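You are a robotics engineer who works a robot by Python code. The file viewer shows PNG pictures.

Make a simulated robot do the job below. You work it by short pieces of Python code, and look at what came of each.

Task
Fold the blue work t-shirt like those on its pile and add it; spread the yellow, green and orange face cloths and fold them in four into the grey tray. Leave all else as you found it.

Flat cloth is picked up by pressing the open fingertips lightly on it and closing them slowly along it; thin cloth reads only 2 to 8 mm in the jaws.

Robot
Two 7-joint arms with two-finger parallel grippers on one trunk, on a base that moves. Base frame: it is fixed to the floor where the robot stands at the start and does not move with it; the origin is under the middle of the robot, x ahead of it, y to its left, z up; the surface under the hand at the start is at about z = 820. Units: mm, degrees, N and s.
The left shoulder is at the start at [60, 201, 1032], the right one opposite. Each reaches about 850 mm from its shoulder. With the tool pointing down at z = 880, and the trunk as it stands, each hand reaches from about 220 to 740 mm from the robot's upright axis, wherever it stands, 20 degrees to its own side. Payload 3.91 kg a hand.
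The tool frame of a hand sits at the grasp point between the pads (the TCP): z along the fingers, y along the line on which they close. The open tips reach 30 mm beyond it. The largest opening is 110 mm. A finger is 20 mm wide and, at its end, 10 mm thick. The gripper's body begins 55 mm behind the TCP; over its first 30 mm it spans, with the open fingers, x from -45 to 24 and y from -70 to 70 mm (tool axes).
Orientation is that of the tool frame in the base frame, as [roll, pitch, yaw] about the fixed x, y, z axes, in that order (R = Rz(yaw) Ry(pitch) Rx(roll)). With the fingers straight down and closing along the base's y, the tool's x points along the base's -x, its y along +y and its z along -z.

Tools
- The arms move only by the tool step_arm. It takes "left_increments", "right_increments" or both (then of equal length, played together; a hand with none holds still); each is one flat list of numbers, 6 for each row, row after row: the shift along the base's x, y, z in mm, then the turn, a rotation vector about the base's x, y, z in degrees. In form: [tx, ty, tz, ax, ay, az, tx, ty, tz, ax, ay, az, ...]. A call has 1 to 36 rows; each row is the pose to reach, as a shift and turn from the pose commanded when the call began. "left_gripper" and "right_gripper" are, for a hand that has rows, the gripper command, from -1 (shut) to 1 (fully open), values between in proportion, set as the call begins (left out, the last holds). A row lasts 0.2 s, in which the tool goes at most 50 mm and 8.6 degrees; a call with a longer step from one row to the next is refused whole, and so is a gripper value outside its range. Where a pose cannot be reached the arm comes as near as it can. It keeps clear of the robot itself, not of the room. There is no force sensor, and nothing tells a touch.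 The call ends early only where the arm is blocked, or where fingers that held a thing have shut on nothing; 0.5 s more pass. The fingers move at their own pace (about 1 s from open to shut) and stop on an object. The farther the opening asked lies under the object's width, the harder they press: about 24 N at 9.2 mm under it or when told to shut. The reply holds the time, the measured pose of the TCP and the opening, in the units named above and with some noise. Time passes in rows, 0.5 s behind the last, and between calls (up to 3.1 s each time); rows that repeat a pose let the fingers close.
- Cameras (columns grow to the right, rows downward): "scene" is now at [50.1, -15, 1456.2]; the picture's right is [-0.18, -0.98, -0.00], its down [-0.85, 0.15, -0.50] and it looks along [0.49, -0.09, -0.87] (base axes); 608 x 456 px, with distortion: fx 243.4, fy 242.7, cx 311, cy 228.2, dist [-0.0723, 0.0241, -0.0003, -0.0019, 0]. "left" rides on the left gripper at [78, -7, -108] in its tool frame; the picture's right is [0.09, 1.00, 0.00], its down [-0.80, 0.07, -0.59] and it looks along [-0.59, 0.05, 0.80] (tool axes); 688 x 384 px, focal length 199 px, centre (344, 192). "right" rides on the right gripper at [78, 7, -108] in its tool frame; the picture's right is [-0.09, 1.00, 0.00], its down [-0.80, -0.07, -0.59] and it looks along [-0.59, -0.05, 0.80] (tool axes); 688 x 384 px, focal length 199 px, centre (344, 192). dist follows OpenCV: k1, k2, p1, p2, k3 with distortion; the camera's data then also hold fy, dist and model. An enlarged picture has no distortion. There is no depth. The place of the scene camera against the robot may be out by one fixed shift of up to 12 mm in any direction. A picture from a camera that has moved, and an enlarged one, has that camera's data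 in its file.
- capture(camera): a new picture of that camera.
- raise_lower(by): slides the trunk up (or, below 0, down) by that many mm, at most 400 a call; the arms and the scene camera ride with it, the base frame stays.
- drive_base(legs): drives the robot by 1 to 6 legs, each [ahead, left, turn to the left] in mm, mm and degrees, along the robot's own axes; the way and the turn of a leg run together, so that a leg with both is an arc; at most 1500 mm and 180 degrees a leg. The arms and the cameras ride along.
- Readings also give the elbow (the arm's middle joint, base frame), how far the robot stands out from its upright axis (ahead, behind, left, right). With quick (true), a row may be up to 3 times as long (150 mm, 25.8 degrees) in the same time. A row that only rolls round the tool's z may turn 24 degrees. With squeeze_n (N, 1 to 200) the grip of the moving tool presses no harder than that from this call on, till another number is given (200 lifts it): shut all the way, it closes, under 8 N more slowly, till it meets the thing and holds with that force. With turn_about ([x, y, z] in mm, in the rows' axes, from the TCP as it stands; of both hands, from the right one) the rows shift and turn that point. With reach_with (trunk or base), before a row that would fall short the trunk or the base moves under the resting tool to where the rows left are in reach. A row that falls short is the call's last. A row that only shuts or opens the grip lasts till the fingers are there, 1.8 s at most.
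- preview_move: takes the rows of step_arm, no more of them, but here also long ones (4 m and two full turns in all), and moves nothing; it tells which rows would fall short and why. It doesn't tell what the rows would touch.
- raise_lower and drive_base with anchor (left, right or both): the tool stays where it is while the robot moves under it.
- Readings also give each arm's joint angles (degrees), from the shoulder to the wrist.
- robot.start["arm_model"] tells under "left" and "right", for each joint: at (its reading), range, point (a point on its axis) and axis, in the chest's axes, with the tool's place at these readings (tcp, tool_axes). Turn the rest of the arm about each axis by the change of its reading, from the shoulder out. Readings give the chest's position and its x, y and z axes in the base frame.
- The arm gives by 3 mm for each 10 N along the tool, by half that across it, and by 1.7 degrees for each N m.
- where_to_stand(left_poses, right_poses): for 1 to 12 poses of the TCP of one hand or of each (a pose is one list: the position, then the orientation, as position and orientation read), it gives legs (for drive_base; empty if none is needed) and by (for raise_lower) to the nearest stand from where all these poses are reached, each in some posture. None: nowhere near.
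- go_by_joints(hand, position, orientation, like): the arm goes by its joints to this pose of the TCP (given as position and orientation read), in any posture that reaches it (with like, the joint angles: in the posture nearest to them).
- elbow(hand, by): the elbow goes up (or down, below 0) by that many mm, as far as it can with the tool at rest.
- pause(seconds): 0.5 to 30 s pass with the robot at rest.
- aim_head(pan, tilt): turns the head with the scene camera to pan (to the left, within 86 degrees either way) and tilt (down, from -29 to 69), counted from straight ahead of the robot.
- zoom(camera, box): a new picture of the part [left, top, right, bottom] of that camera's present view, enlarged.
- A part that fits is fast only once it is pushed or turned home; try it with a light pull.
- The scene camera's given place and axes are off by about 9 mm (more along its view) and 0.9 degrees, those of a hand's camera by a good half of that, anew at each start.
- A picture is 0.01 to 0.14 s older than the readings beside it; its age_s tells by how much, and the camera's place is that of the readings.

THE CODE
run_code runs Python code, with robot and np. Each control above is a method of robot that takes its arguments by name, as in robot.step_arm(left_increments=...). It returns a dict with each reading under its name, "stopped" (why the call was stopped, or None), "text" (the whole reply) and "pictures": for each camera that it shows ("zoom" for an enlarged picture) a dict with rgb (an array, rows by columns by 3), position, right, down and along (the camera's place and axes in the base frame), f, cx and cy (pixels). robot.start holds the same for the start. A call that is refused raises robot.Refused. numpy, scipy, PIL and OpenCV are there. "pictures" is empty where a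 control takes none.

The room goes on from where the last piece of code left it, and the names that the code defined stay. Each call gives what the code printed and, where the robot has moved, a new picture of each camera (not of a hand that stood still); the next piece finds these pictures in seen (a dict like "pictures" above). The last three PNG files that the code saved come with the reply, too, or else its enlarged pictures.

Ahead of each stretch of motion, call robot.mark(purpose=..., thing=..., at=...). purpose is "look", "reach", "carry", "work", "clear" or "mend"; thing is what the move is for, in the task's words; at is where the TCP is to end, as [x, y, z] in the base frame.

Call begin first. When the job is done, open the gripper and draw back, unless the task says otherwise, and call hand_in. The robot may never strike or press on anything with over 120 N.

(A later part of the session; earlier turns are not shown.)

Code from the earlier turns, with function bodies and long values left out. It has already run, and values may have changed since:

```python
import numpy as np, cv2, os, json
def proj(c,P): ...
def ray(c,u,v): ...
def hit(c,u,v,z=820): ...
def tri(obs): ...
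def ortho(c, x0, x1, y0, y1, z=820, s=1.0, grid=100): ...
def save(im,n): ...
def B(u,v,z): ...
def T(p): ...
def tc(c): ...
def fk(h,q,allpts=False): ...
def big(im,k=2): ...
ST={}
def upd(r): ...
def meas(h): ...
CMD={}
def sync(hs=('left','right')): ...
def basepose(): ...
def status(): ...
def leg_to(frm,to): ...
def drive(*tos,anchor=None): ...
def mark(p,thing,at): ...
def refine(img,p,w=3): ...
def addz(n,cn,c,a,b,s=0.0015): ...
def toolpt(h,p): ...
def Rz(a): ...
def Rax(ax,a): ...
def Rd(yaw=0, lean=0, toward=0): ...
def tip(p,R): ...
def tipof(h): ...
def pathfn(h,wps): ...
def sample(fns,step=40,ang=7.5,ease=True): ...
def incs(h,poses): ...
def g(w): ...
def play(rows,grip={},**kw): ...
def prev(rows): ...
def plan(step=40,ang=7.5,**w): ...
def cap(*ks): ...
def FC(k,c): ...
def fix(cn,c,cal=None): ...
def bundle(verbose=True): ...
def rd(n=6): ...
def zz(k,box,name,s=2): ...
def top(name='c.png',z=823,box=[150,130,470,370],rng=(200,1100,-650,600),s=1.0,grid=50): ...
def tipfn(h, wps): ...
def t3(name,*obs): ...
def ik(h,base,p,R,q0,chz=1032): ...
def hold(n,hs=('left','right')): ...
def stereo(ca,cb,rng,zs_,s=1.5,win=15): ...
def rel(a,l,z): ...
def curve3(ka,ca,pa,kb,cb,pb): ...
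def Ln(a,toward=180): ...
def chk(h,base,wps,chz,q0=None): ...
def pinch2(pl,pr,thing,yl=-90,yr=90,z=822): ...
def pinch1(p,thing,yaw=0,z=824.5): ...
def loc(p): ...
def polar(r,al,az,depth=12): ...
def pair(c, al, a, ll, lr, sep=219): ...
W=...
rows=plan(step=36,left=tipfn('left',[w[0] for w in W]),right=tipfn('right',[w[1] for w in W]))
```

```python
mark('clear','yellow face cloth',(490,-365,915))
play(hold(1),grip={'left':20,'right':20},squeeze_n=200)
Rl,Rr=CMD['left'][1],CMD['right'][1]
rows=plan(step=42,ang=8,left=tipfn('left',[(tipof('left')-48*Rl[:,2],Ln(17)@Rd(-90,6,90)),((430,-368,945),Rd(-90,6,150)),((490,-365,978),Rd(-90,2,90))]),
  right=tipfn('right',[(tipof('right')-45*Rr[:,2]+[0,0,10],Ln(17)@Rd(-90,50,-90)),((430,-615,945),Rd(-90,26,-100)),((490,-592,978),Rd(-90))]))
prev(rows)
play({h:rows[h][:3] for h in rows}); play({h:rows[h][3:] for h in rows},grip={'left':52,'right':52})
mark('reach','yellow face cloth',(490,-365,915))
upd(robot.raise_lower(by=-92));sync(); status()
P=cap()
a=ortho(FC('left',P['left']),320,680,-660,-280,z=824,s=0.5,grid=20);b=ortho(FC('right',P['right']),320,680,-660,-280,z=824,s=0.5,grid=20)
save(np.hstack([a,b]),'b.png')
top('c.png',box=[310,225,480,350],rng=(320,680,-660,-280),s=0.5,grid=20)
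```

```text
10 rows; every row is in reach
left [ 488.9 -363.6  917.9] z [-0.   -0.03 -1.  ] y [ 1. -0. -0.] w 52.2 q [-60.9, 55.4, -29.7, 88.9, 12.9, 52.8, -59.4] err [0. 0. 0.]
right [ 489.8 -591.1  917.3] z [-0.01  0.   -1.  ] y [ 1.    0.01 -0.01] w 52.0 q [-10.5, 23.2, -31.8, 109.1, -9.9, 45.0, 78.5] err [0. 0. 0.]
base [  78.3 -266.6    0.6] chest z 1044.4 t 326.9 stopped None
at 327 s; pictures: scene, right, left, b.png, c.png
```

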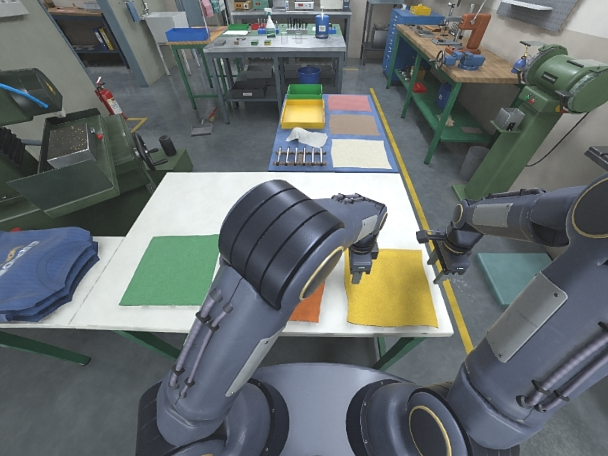

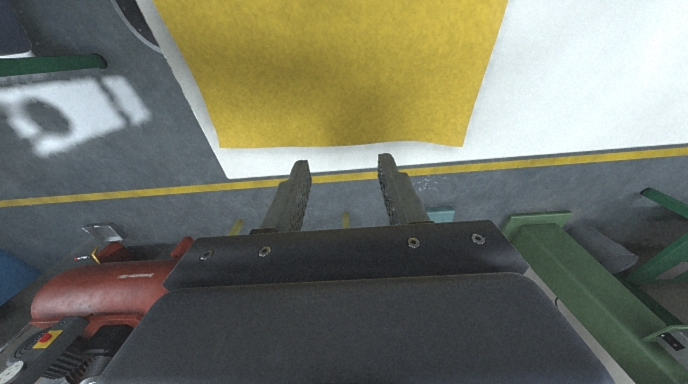

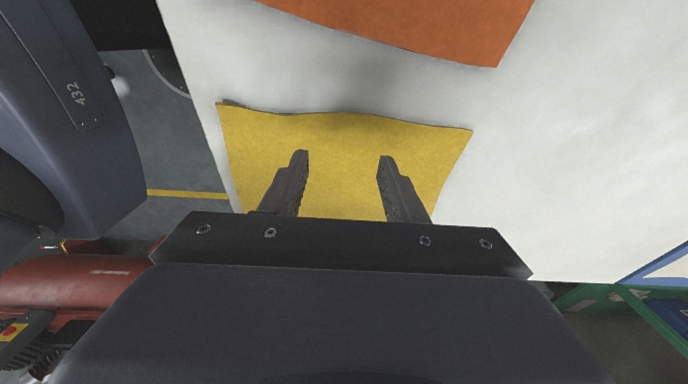

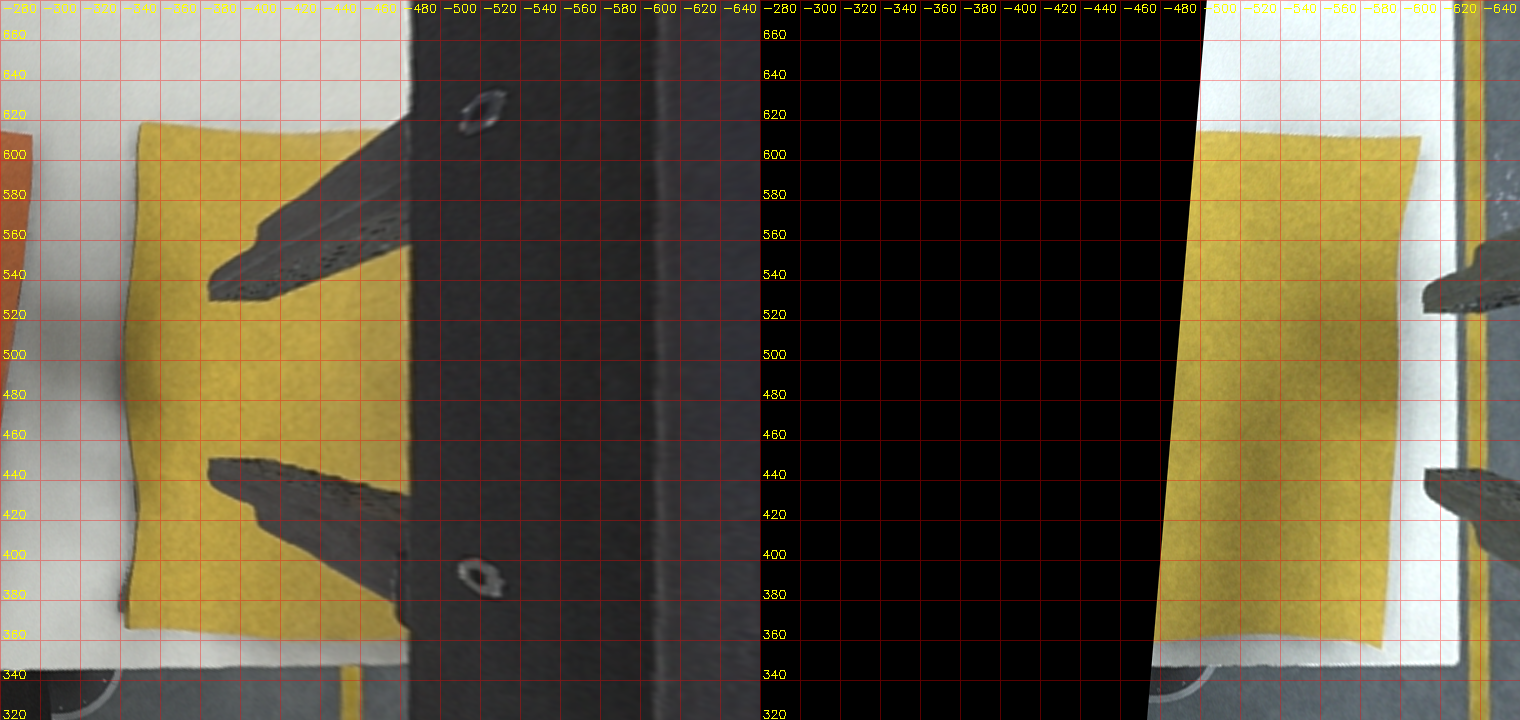

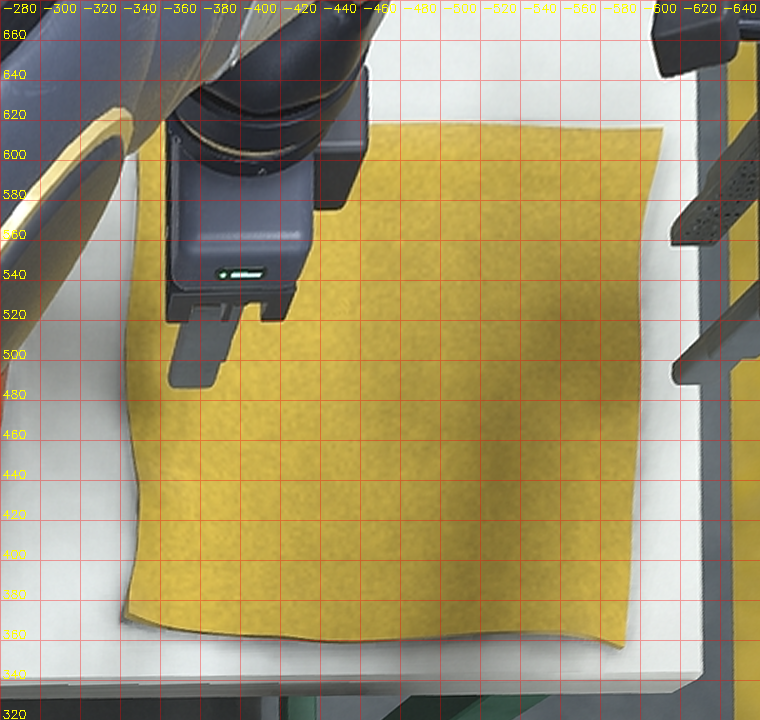

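```python
def fold1(pl,pr,thing,u_back,u_end,dv=0,yl=-90,yr=-90,tw=0,lean_end=23,lay=True):
    ok,e=pinch2(pl,pr,thing,yl+tw,yr+tw)
    if not(ok and min(e[0][2],e[1][2])>1.0): return False
    mark('work',thing,(pl[0],pl[1],852))
    play(hold(1),grip={'left':0,'right':0},squeeze_n=7)
    w=ST['left_grip_width'],ST['right_grip_width'];print('widths',w)
    if min(w)<3.5 or max(w)>12: return False
    sg=1 if u_end>u_back else -1; tow=0 if sg>0 else 180
    sep=np.hypot(pl[0]-pr[0],pl[1]-pr[1])+1.5; vm=(pl[1]+pr[1])/2+dv; vl,vr=vm+sep/2,vm-sep/2
    def P(u,z,a): return ((u,vl,z),Ln(a,tow)@Rd(yl)),((u,vr,z),Ln(a,tow)@Rd(yr))
    W=[(((pl[0]-3*sg,pl[1],885),Rd(yl+tw)),((pr[0]-3*sg,pr[1],885),Rd(yr+tw))),P(u_back,952,5)]
    mark('work',thing,(u_end,vl,865))
    r1_=plan(step=32,left=tipfn('left',[x[0] for x in W]),right=tipfn('right',[x[1] for x in W]))
    if not play(r1_,squeeze_n=15): return False
    L=u_end-u_back
    W=[P(u_back+0.33*L,930,11),P(u_back+0.67*L,882,17),P(u_end,837,lean_end)]
    r2_=plan(step=30,left=tipfn('left',[x[0] for x in W]),right=tipfn('right',[x[1] for x in W]))
    return play(r2_,squeeze_n=15)
print(fold1((485,-361),(480,-582),'yellow face cloth',430,583,dv=3,tw=-1.5)); status()
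l1=zz('left',[130,40,480,240],'a.png');r1=zz('right',[130,40,480,240],'b.png');s1=zz('scene',[320,220,480,340],'c.png')
```

```text
give [array([-0.2, -0.4,  2. ]), array([-0. , -0.4,  1.6])]
widths (14.8, 13.1)
False
left [ 485.3 -361.8  853.8] z [ 0.01 -0.01 -1.  ] y [ 1.   -0.03  0.01] w 14.8 q [-58.3, 61.9, -26.8, 90.9, 12.6, 44.3, -60.4] err [ 0.3 -0.8  1.8]
right [ 480.  -581.8  853.7] z [ 0.  0. -1.] y [ 1.   -0.03  0.  ] w 13.1 q [-6.4, 31.0, -30.3, 113.6, -6.7, 32.0, 78.4] err [0.  0.2 1.7]
base [  78.3 -266.6    0.6] chest z 1044.5 t 331.6 stopped None
at 332 s; pictures: scene, right, left, a.png, b.png, c.png
```

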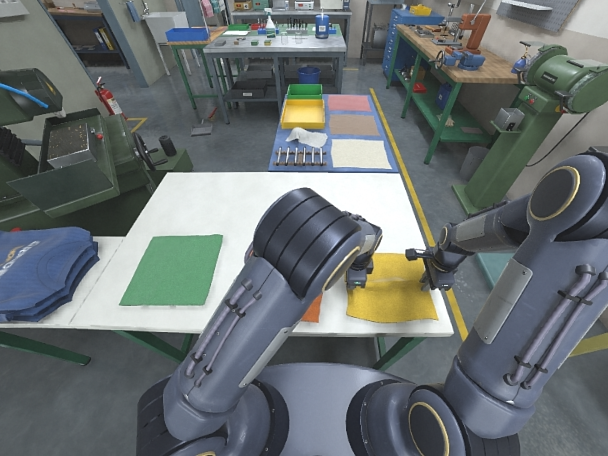

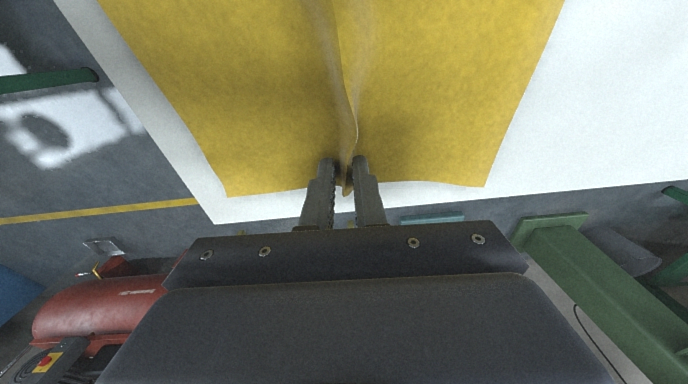

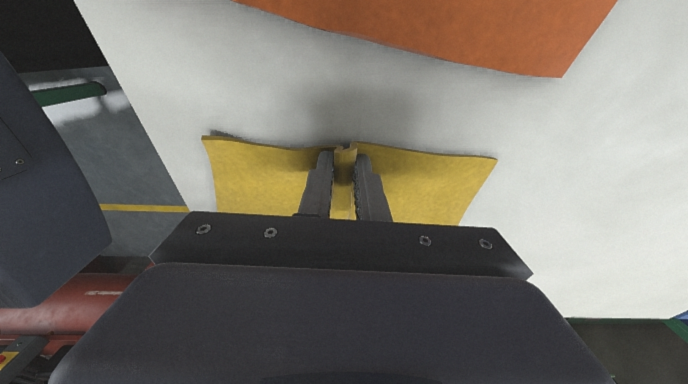

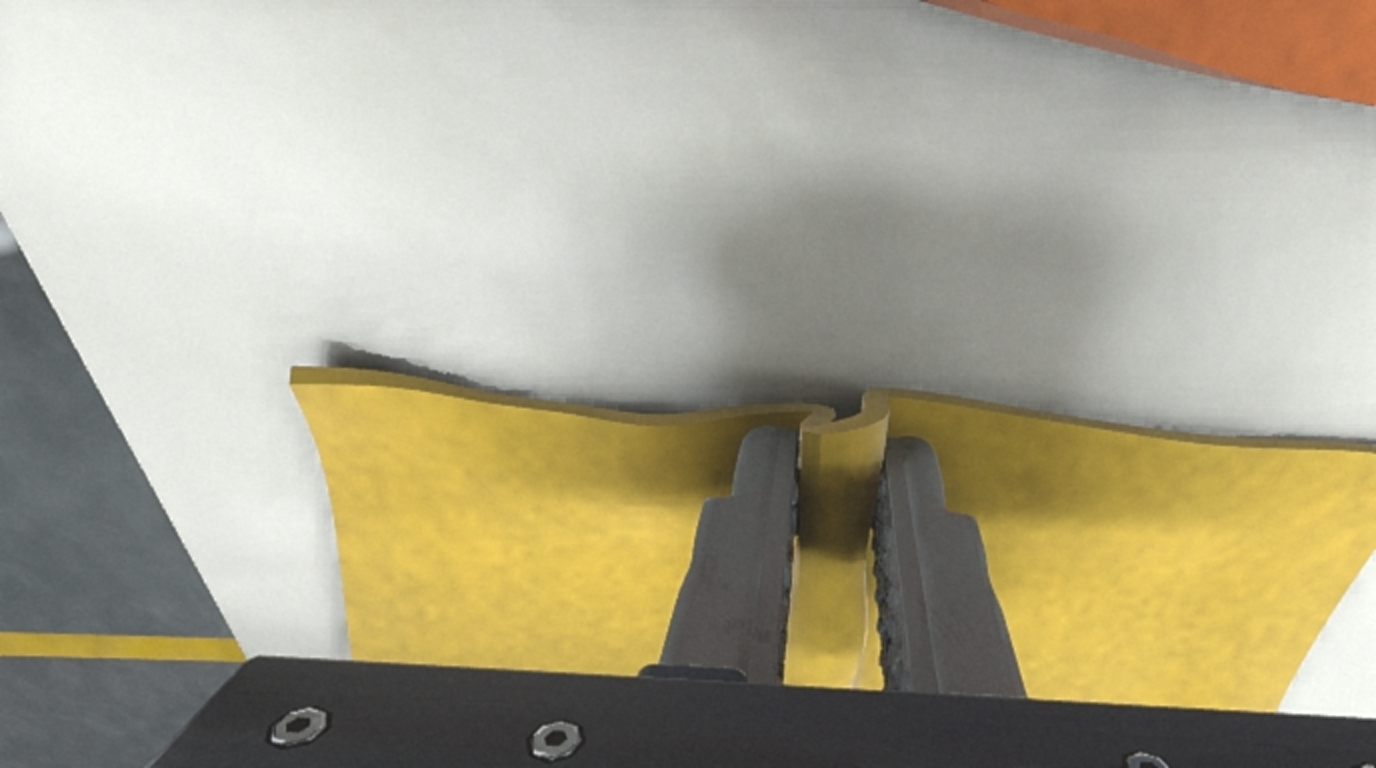

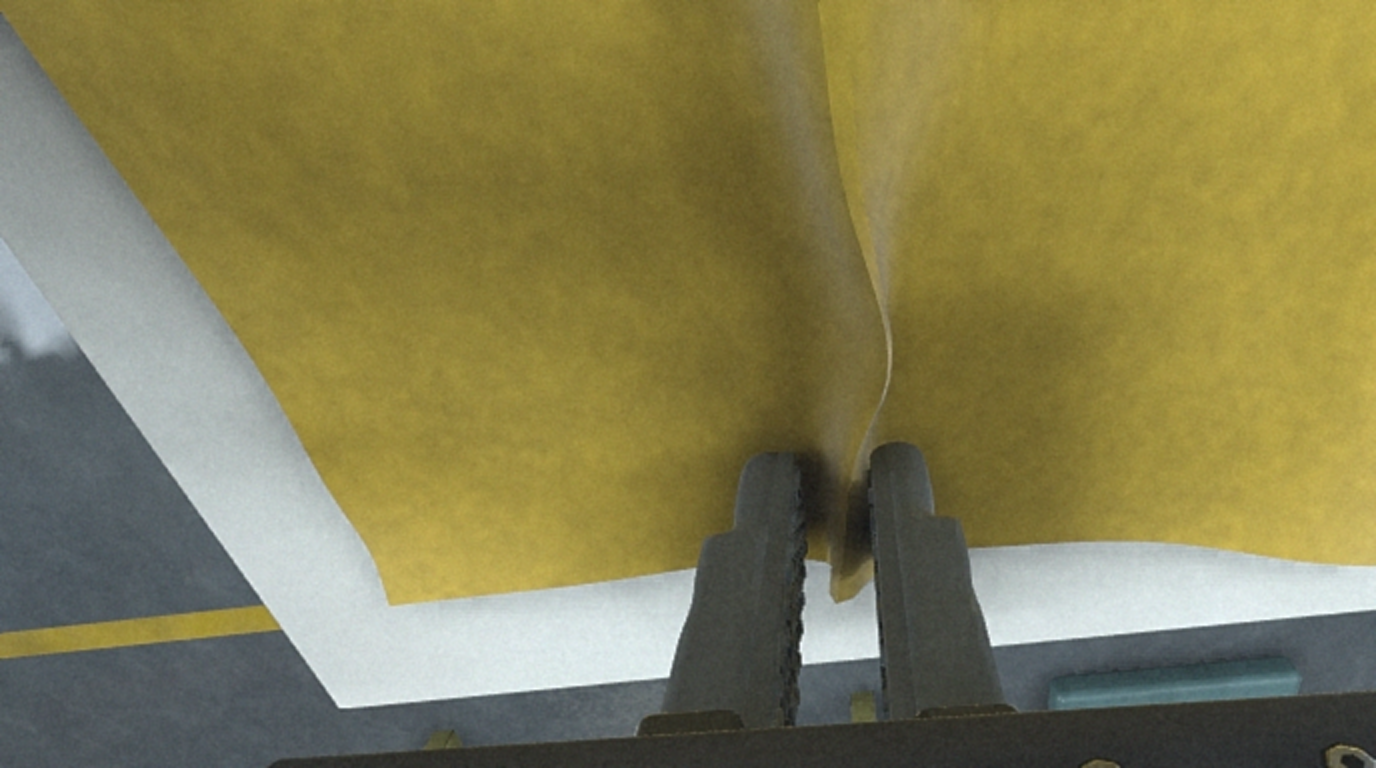

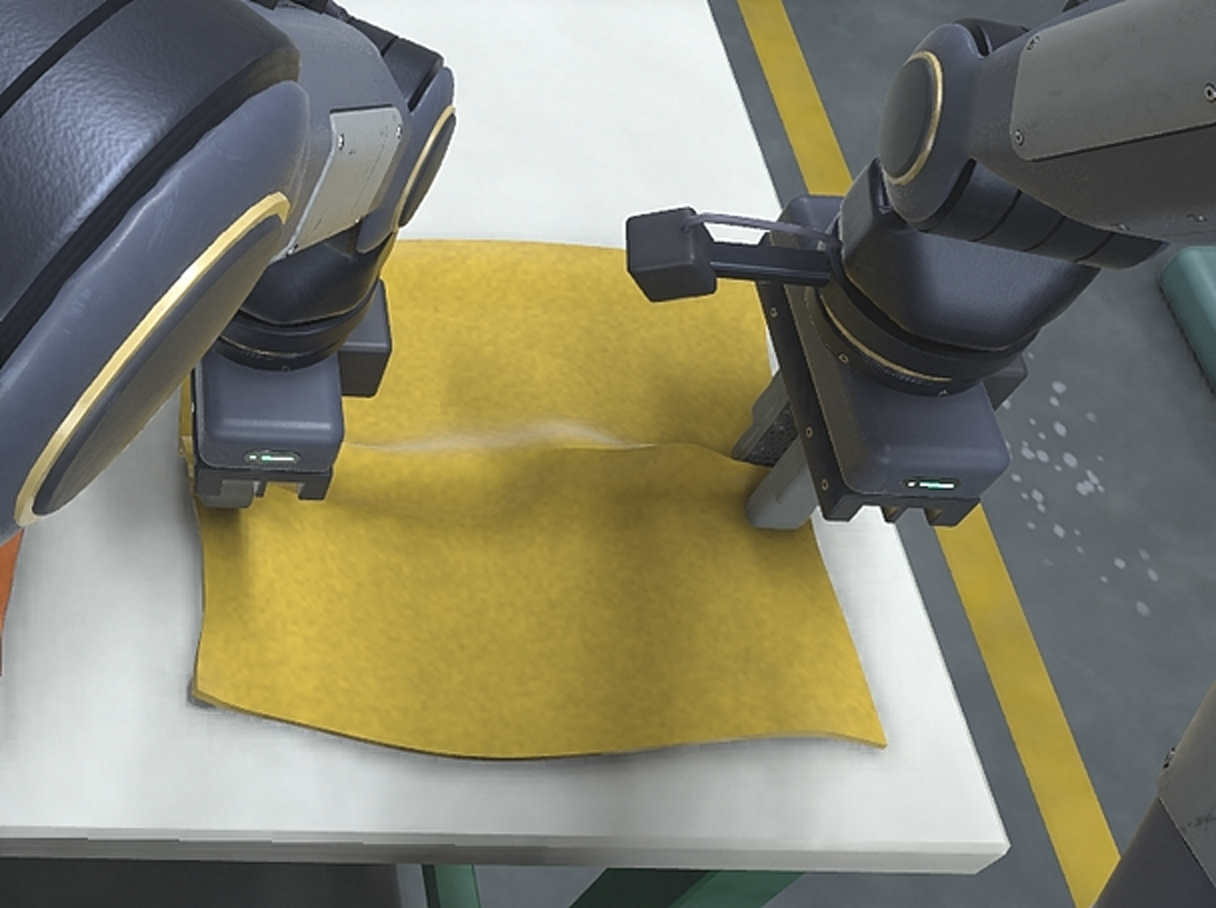

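```python
def close(hs,sq=15,lim=9):
    play(hold(1,hs),grip={h:0 for h in hs},squeeze_n=7)
    if max(ST[h+'_grip_width'] for h in hs)>lim: play(hold(1,hs),grip={h:0 for h in hs},squeeze_n=7)
    w=[ST[h+'_grip_width'] for h in hs];print('widths',w);return w
def halve(thing,u_back,u_end,dv=0,yl=-90,yr=-90,lean_end=23):
    pl,pr=tipof('left'),tipof('right');Rl,Rr=CMD['left'][1],CMD['right'][1]
    sg=1 if u_end>u_back else -1; tow=0 if sg>0 else 180
    sep=np.linalg.norm(pl-pr)+1.5; vm=(pl[1]+pr[1])/2+dv; vl,vr=vm+sep/2,vm-sep/2
    def P(u,z,a): return ((u,vl,z),Ln(a,tow)@Rd(yl)),((u,vr,z),Ln(a,tow)@Rd(yr))
    W=[(((pl[0]-3*sg,pl[1],885),Rl),((pr[0]-3*sg,pr[1],885),Rr)),P(u_back,952,5)]
    mark('work',thing,(u_end,vl,865))
    r1_=plan(step=32,left=tipfn('left',[x[0] for x in W]),right=tipfn('right',[x[1] for x in W]))
    if not play(r1_,squeeze_n=15): return False
    L=u_end-u_back
    W=[P(u_back+0.33*L,930,11),P(u_back+0.67*L,882,17),P(u_end,837,lean_end)]
    r2_=plan(step=30,left=tipfn('left',[x[0] for x in W]),right=tipfn('right',[x[1] for x in W]))
    return play(r2_,squeeze_n=15)
w=close(('left','right'))
if 3.5<min(w) and max(w)<10: print(halve('yellow face cloth',430,583,dv=3))
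status()
l1=zz('left',[130,40,480,240],'a.png');r1=zz('right',[130,40,480,240],'b.png');s1=zz('scene',[320,220,480,340],'c.png')
```

```text
widths [14.8, 13.1]
left [ 485.3 -361.8  853.8] z [ 0.01 -0.01 -1.  ] y [ 1.   -0.03  0.01] w 14.8 q [-58.3, 61.9, -26.8, 90.9, 12.6, 44.2, -60.4] err [ 0.3 -0.8  1.8]
right [ 480.  -581.7  853.7] z [ 0.  0. -1.] y [ 1.   -0.03  0.  ] w 13.1 q [-6.4, 31.0, -30.3, 113.7, -6.7, 32.0, 78.4] err [0.  0.3 1.7]
base [  78.3 -266.6    0.6] chest z 1044.5 t 332.2 stopped None
at 332 s; pictures: scene, a.png, b.png, c.png
```

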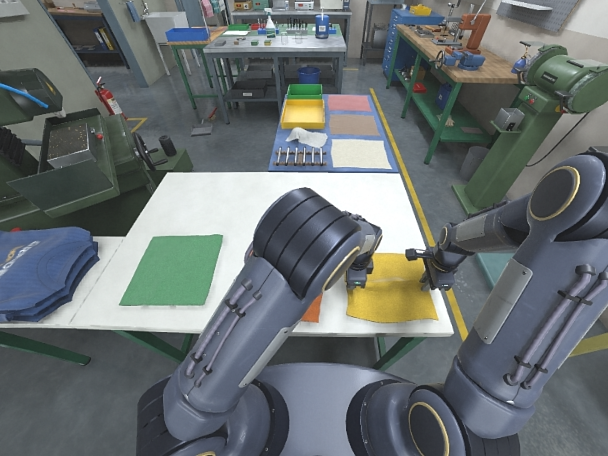

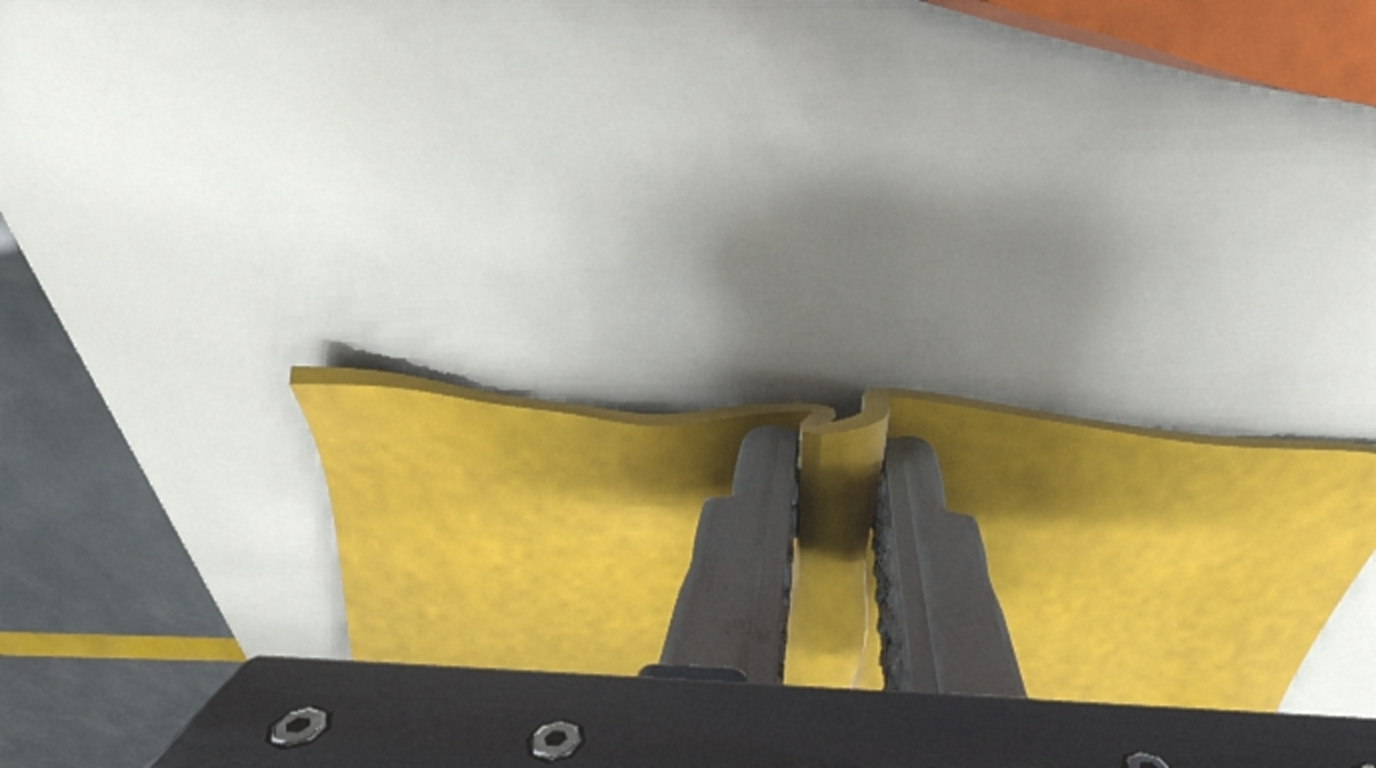

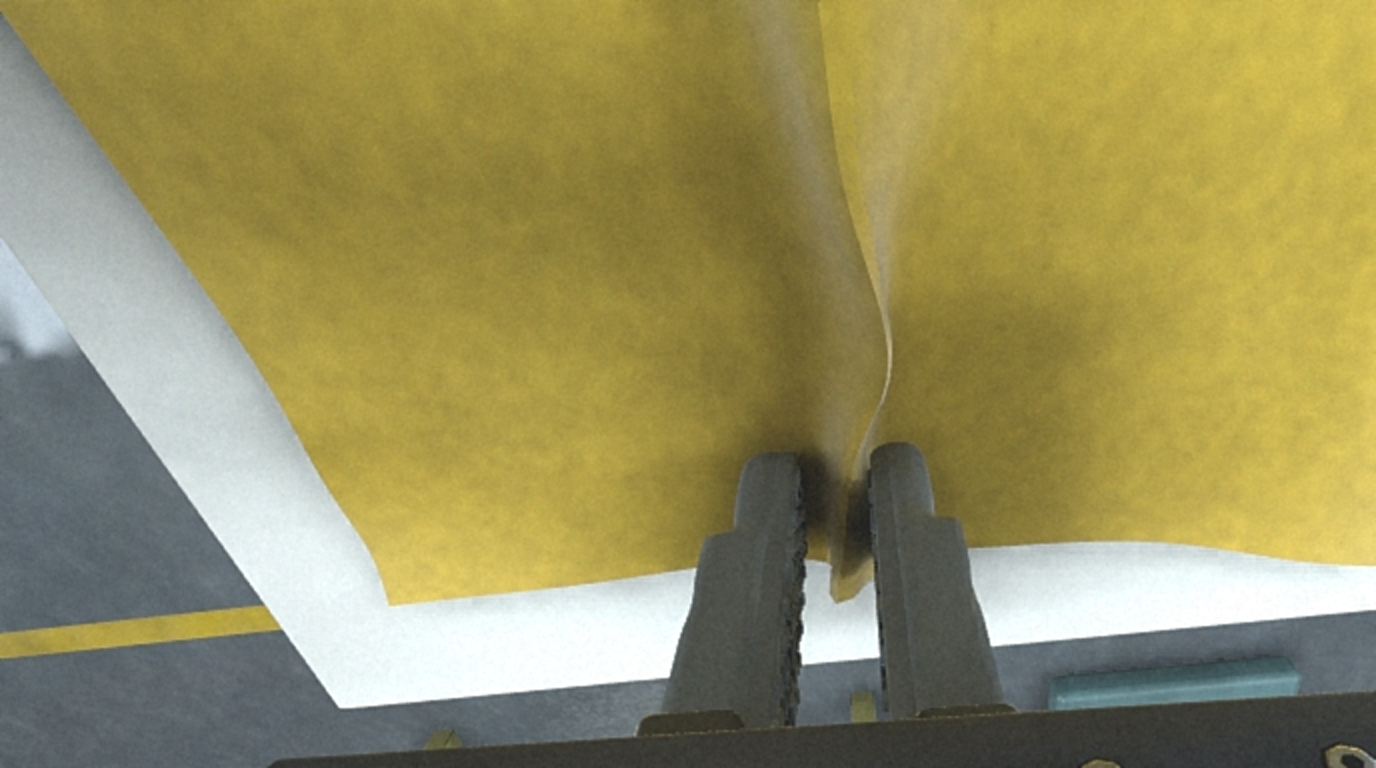

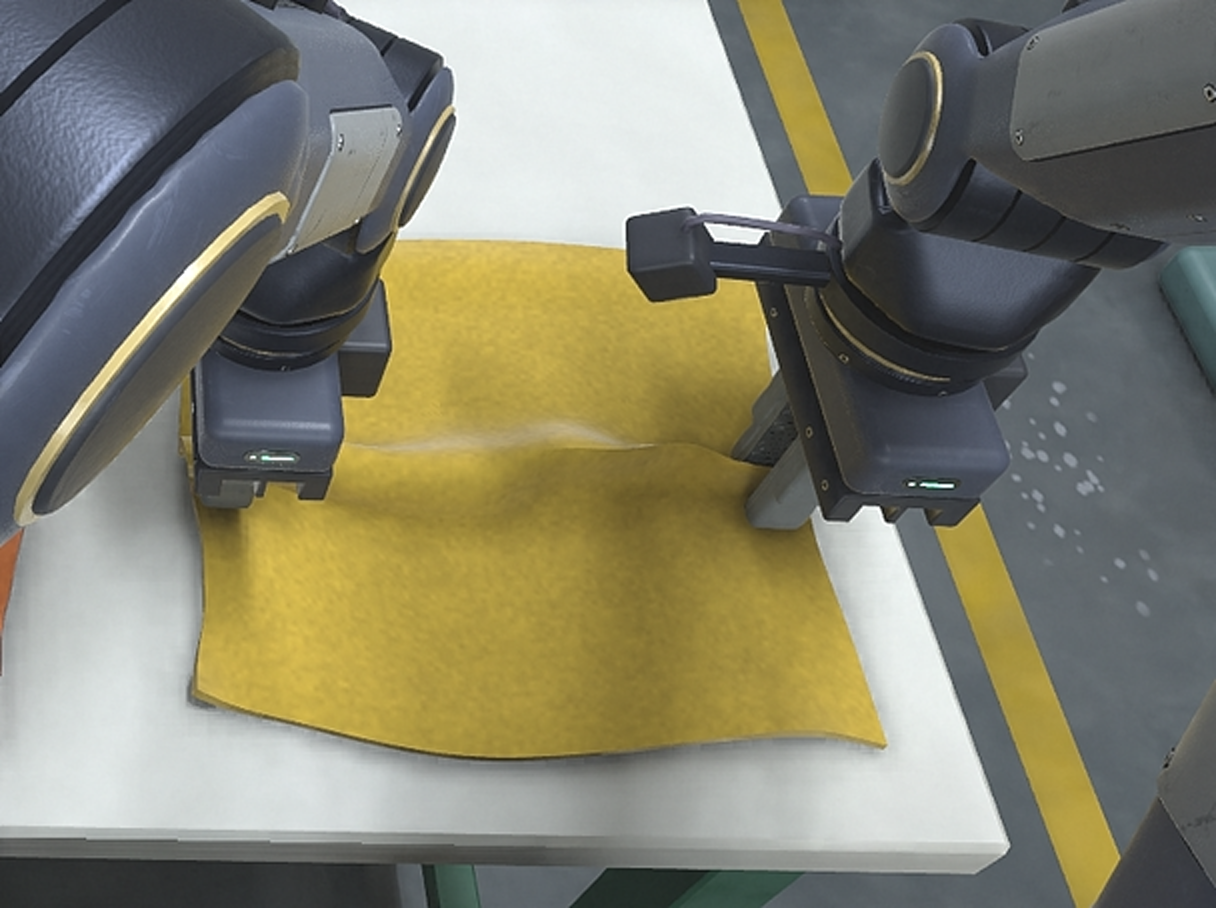

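```python
play(hold(1),grip={'left':0,'right':0},squeeze_n=20); status()
l1=zz('left',[250,90,440,200],'a.png');r1=zz('right',[250,90,440,200],'b.png')
```

```text
left [ 485.7 -361.8  853.8] z [ 0.   -0.01 -1.  ] y [ 1.   -0.03  0.  ] w 12.9 q [-58.1, 61.9, -26.7, 90.9, 12.6, 44.2, -60.5] err [ 0.7 -0.8  1.8]
right [ 480.6 -581.6  853.7] z [ 0. -0. -1.] y [ 1.   -0.03  0.  ] w 4.6 q [-6.8, 31.2, -30.5, 113.6, -6.9, 32.0, 78.7] err [0.6 0.4 1.7]
base [  78.3 -266.6    0.6] chest z 1044.5 t 333.3 stopped None
at 333 s; pictures: scene, right, a.png, b.png
```

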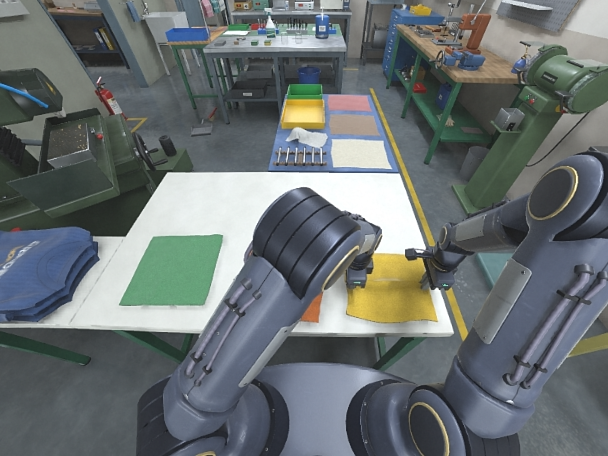

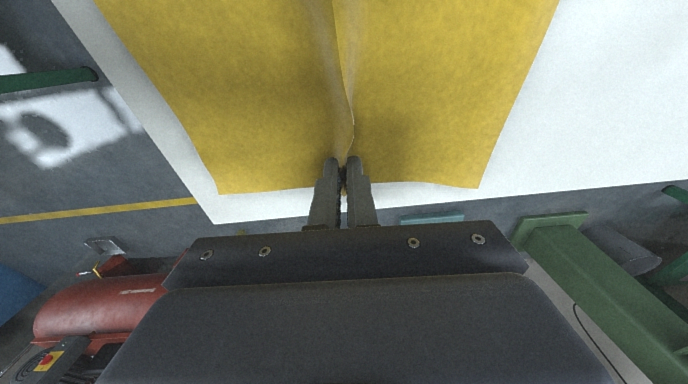

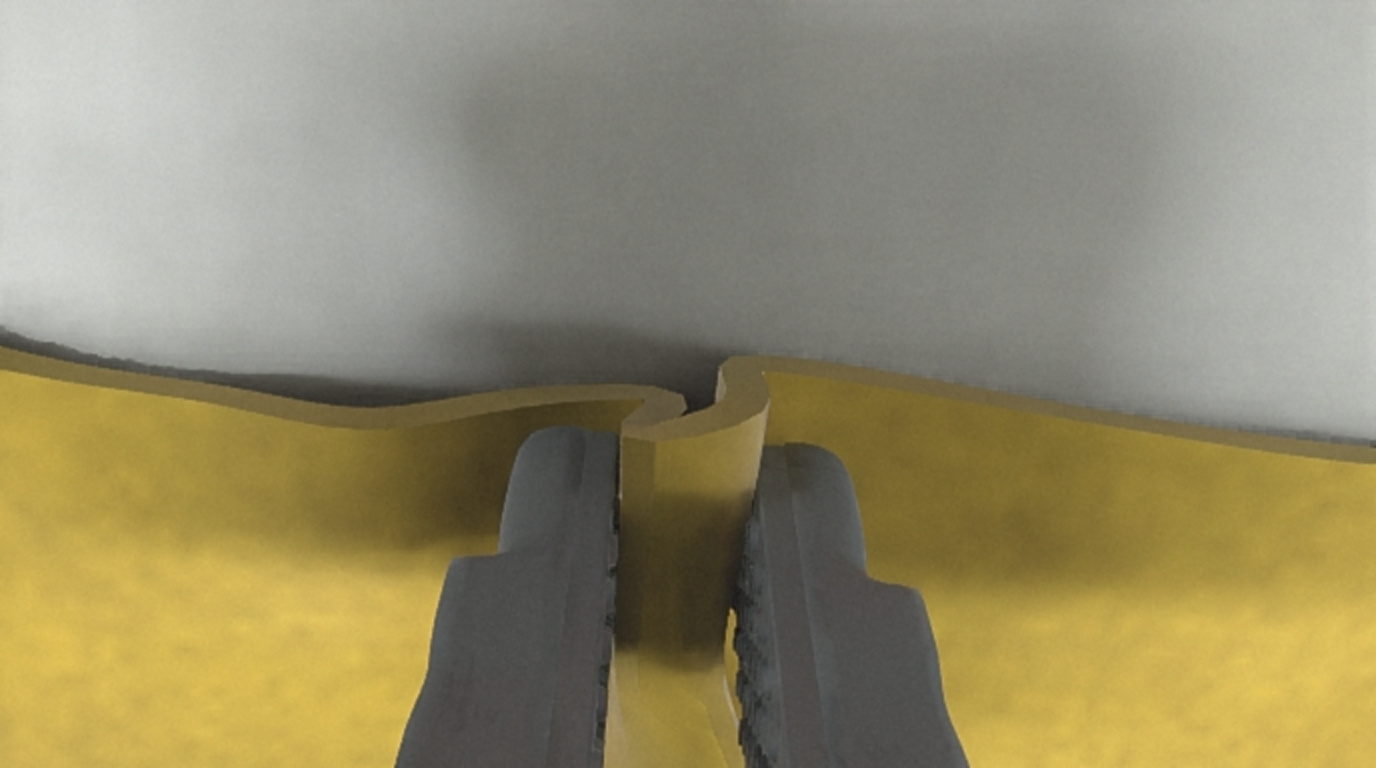

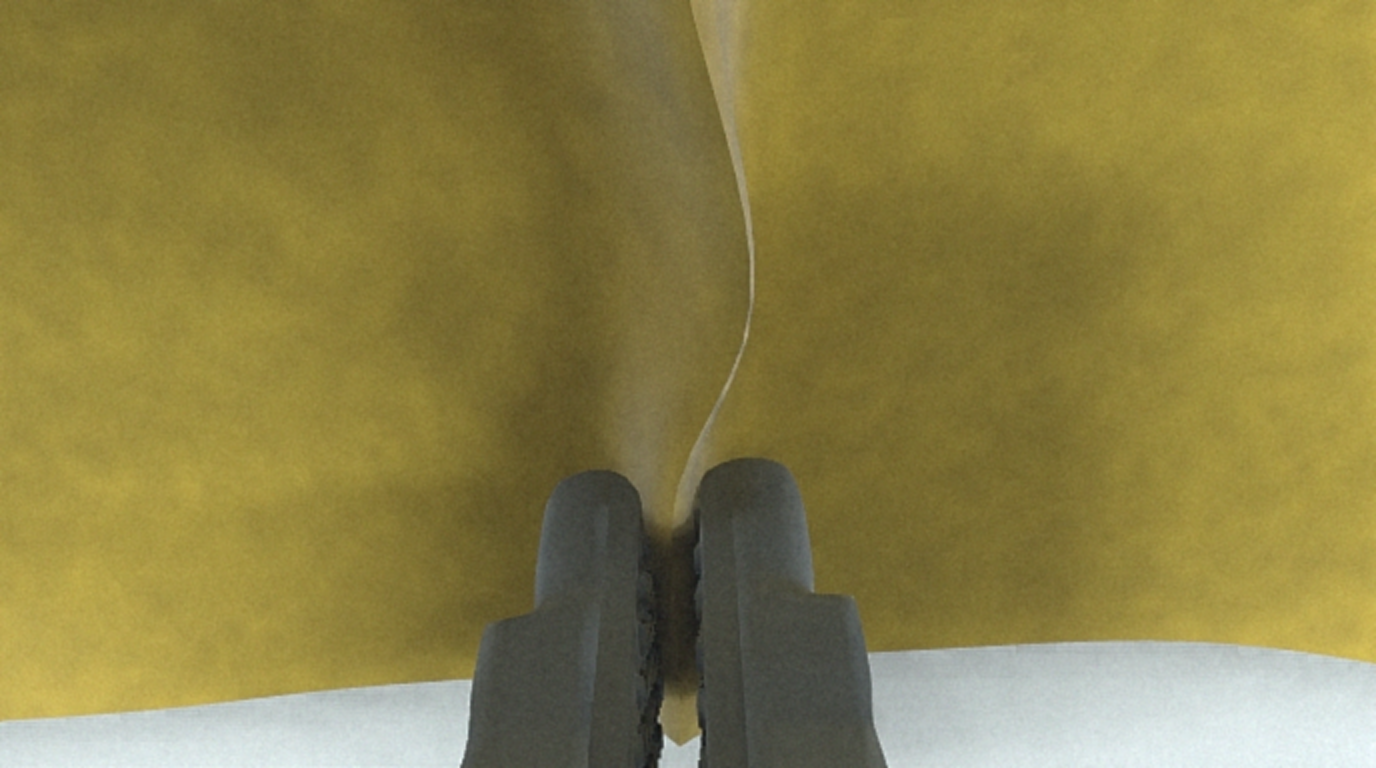

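```python
print(halve('yellow face cloth',430,583,dv=3)); status()
l1=zz('left',[130,40,480,240],'a.png');r1=zz('right',[130,40,480,240],'b.png');s1=zz('scene',[320,220,480,340],'c.png')
```

```text
True
left [ 594.2 -357.4  864. ] z [-0.39 -0.   -0.92] y [ 0.92 -0.   -0.39] w 12.7 q [-36.0, 81.1, -24.0, 40.3, 16.8, 90.7, -65.5] err [-0.5 -0.2 -0.6]
right [ 594.3 -579.6  863.7] z [-0.39  0.   -0.92] y [ 0.92  0.   -0.39] w 4.7 q [-3.1, 55.7, -28.4, 67.1, -1.3, 78.2, 77.6] err [-0.5  0.2 -0.9]
base [  78.3 -266.6    0.6] chest z 1044.6 t 337.1 stopped None
at 337 s; pictures: scene, right, left, a.png, b.png, c.png
```

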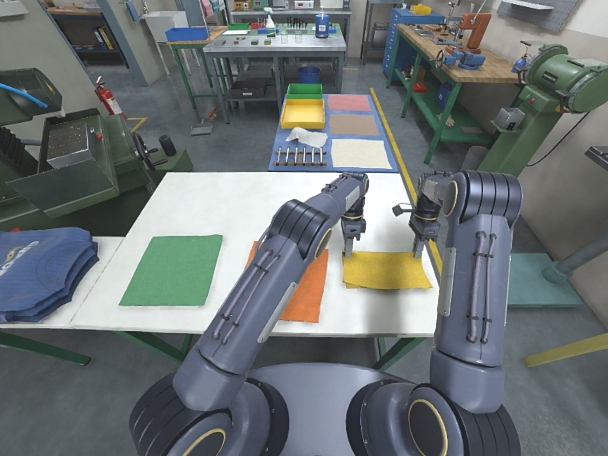

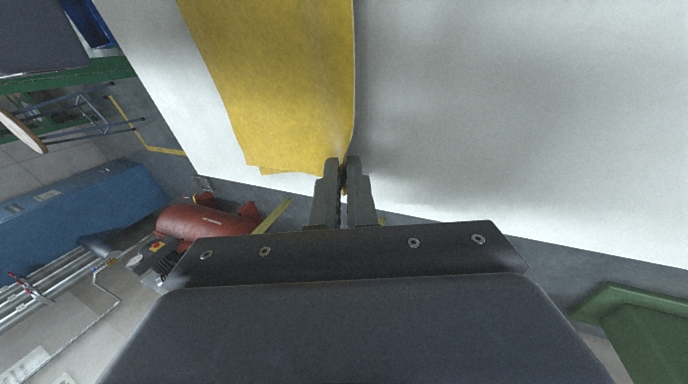

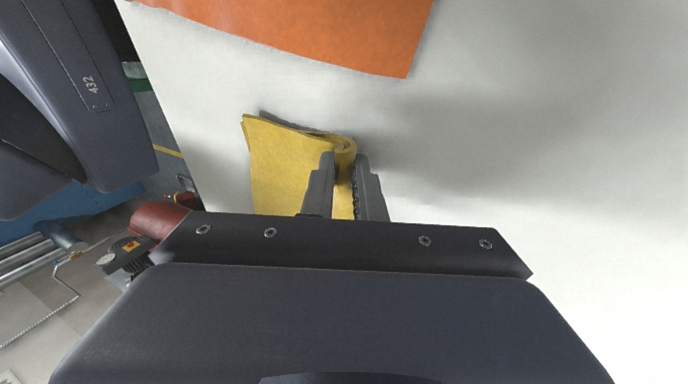

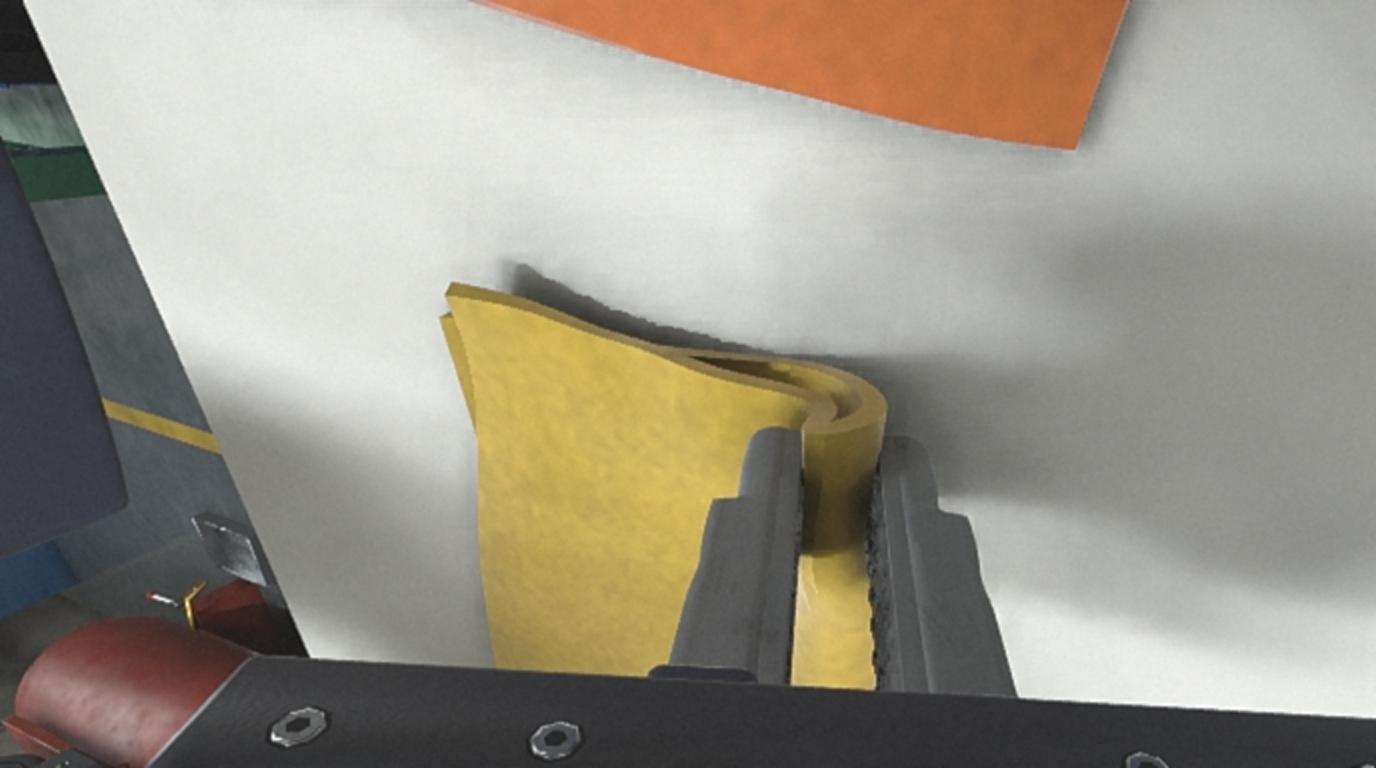

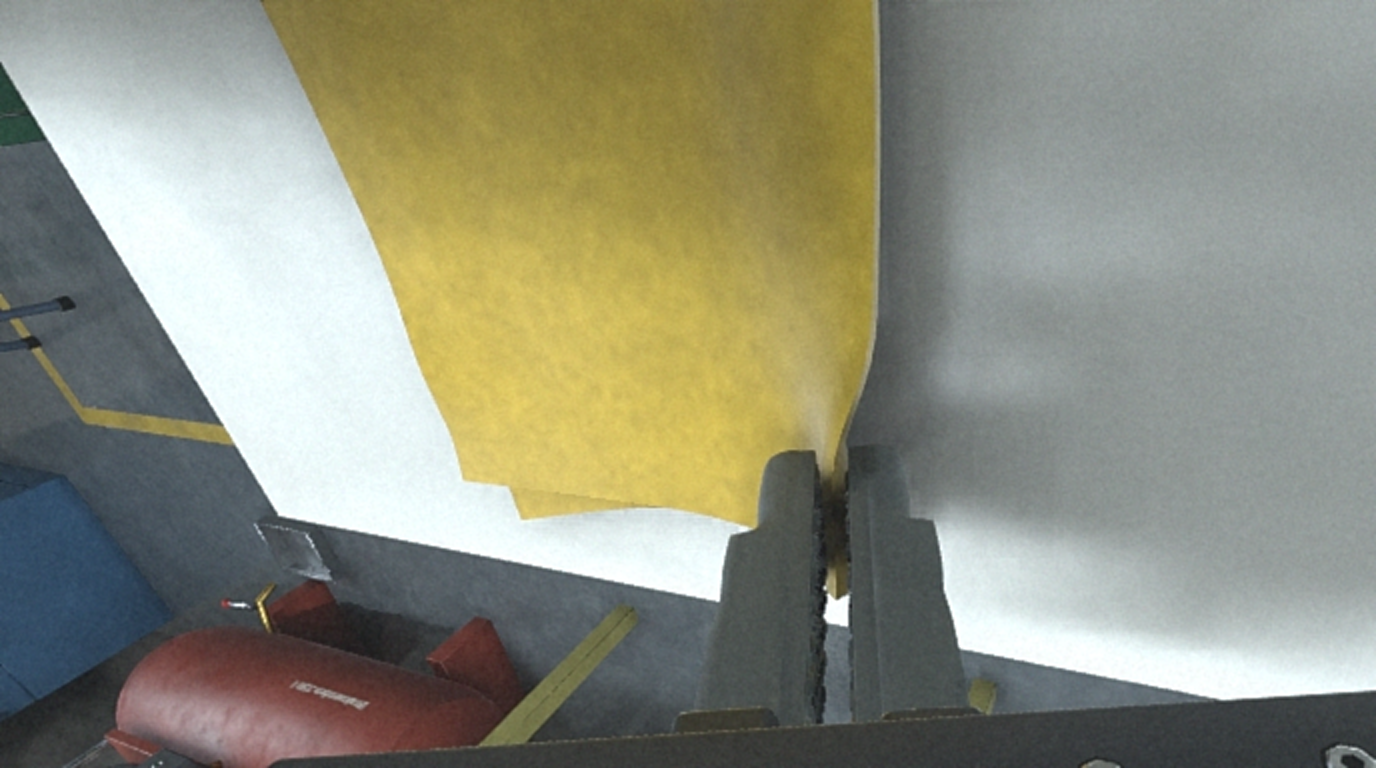

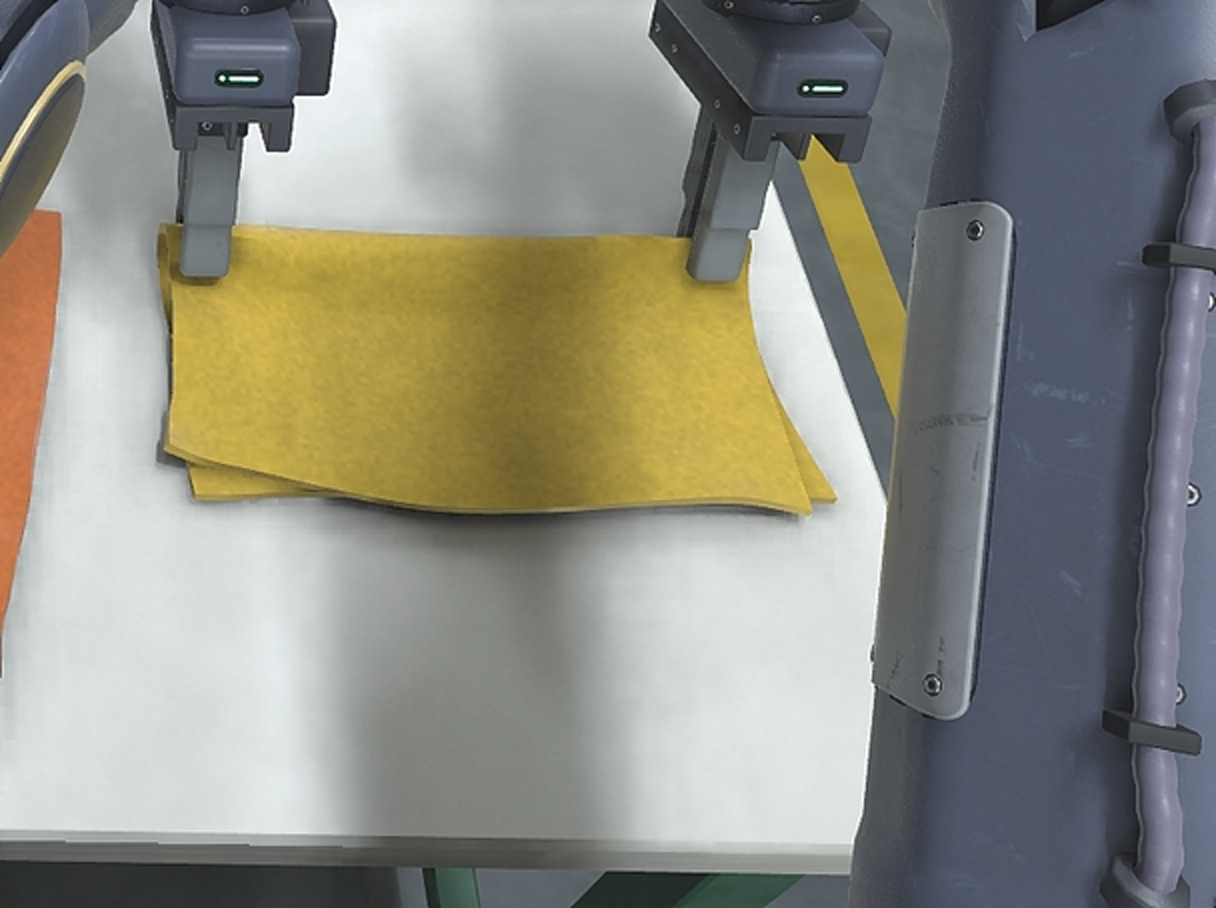

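```python
def release_half(thing,pmid,rpark,yr=-90,sg=1):
    mark('clear',thing,(pmid[0],pmid[1],925))
    play(hold(1),grip={'left':24,'right':22},squeeze_n=200)
    pl,pr=tipof('left'),tipof('right');tow=0 if sg>0 else 180
    al=pl+[18*sg,0,41];ar=pr+[18*sg,-2,41];pm=np.array([*pmid,895.]);rp=np.array(rpark,float)
    rows=plan(step=40,ang=8,left=tipfn('left',[(al,Ln(19,tow)@Rd(-88)),((al+pm)/2+[0,0,22],Ln(8,tow)@Rd(-48)),(pm,Rd(0))]),
      right=tipfn('right',[(ar,Ln(19,tow)@Rd(yr)),((ar+rp)/2+[0,-15,5],Ln(8,tow)@Rd(yr)),(rp,Rd(yr))]))
    prev(rows)
    play({h:rows[h][:3] for h in rows}); play({h:rows[h][3:] for h in rows},grip={'left':100,'right':52}); status()
release_half('yellow face cloth',(535,-478),(530,-700,985))
l1=zz('left',[130,10,560,250],'a.png'); s1=zz('scene',[320,220,480,340],'b.png')
a=ortho(FC('left',l1),440,660,-640,-320,z=828,s=0.4,grid=20);b=ortho(FC('scene',s1),440,660,-640,-320,z=828,s=0.4,grid=20)
save(np.vstack([a,b]),'c.png')
```

```text
14 rows; every row is in reach
left [ 535.  -478.4  923.7] z [ 0.  0. -1.] y [0. 1. 0.] w 100.2 q [-64.9, 77.5, -44.1, 53.8, 30.3, 73.9, 32.2] err [-0.  -0.4 -1.3]
right [ 529.6 -700.6 1014. ] z [-0.  0. -1.] y [ 1.  0. -0.] w 51.7 q [-0.9, 22.3, -33.0, 83.6, -6.0, 67.6, 63.3] err [-0.4 -0.6 -1. ]
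base [  78.3 -266.6    0.6] chest z 1045.2 t 341.3 stopped None
at 341 s; pictures: scene, right, left, a.png, b.png, c.png
```

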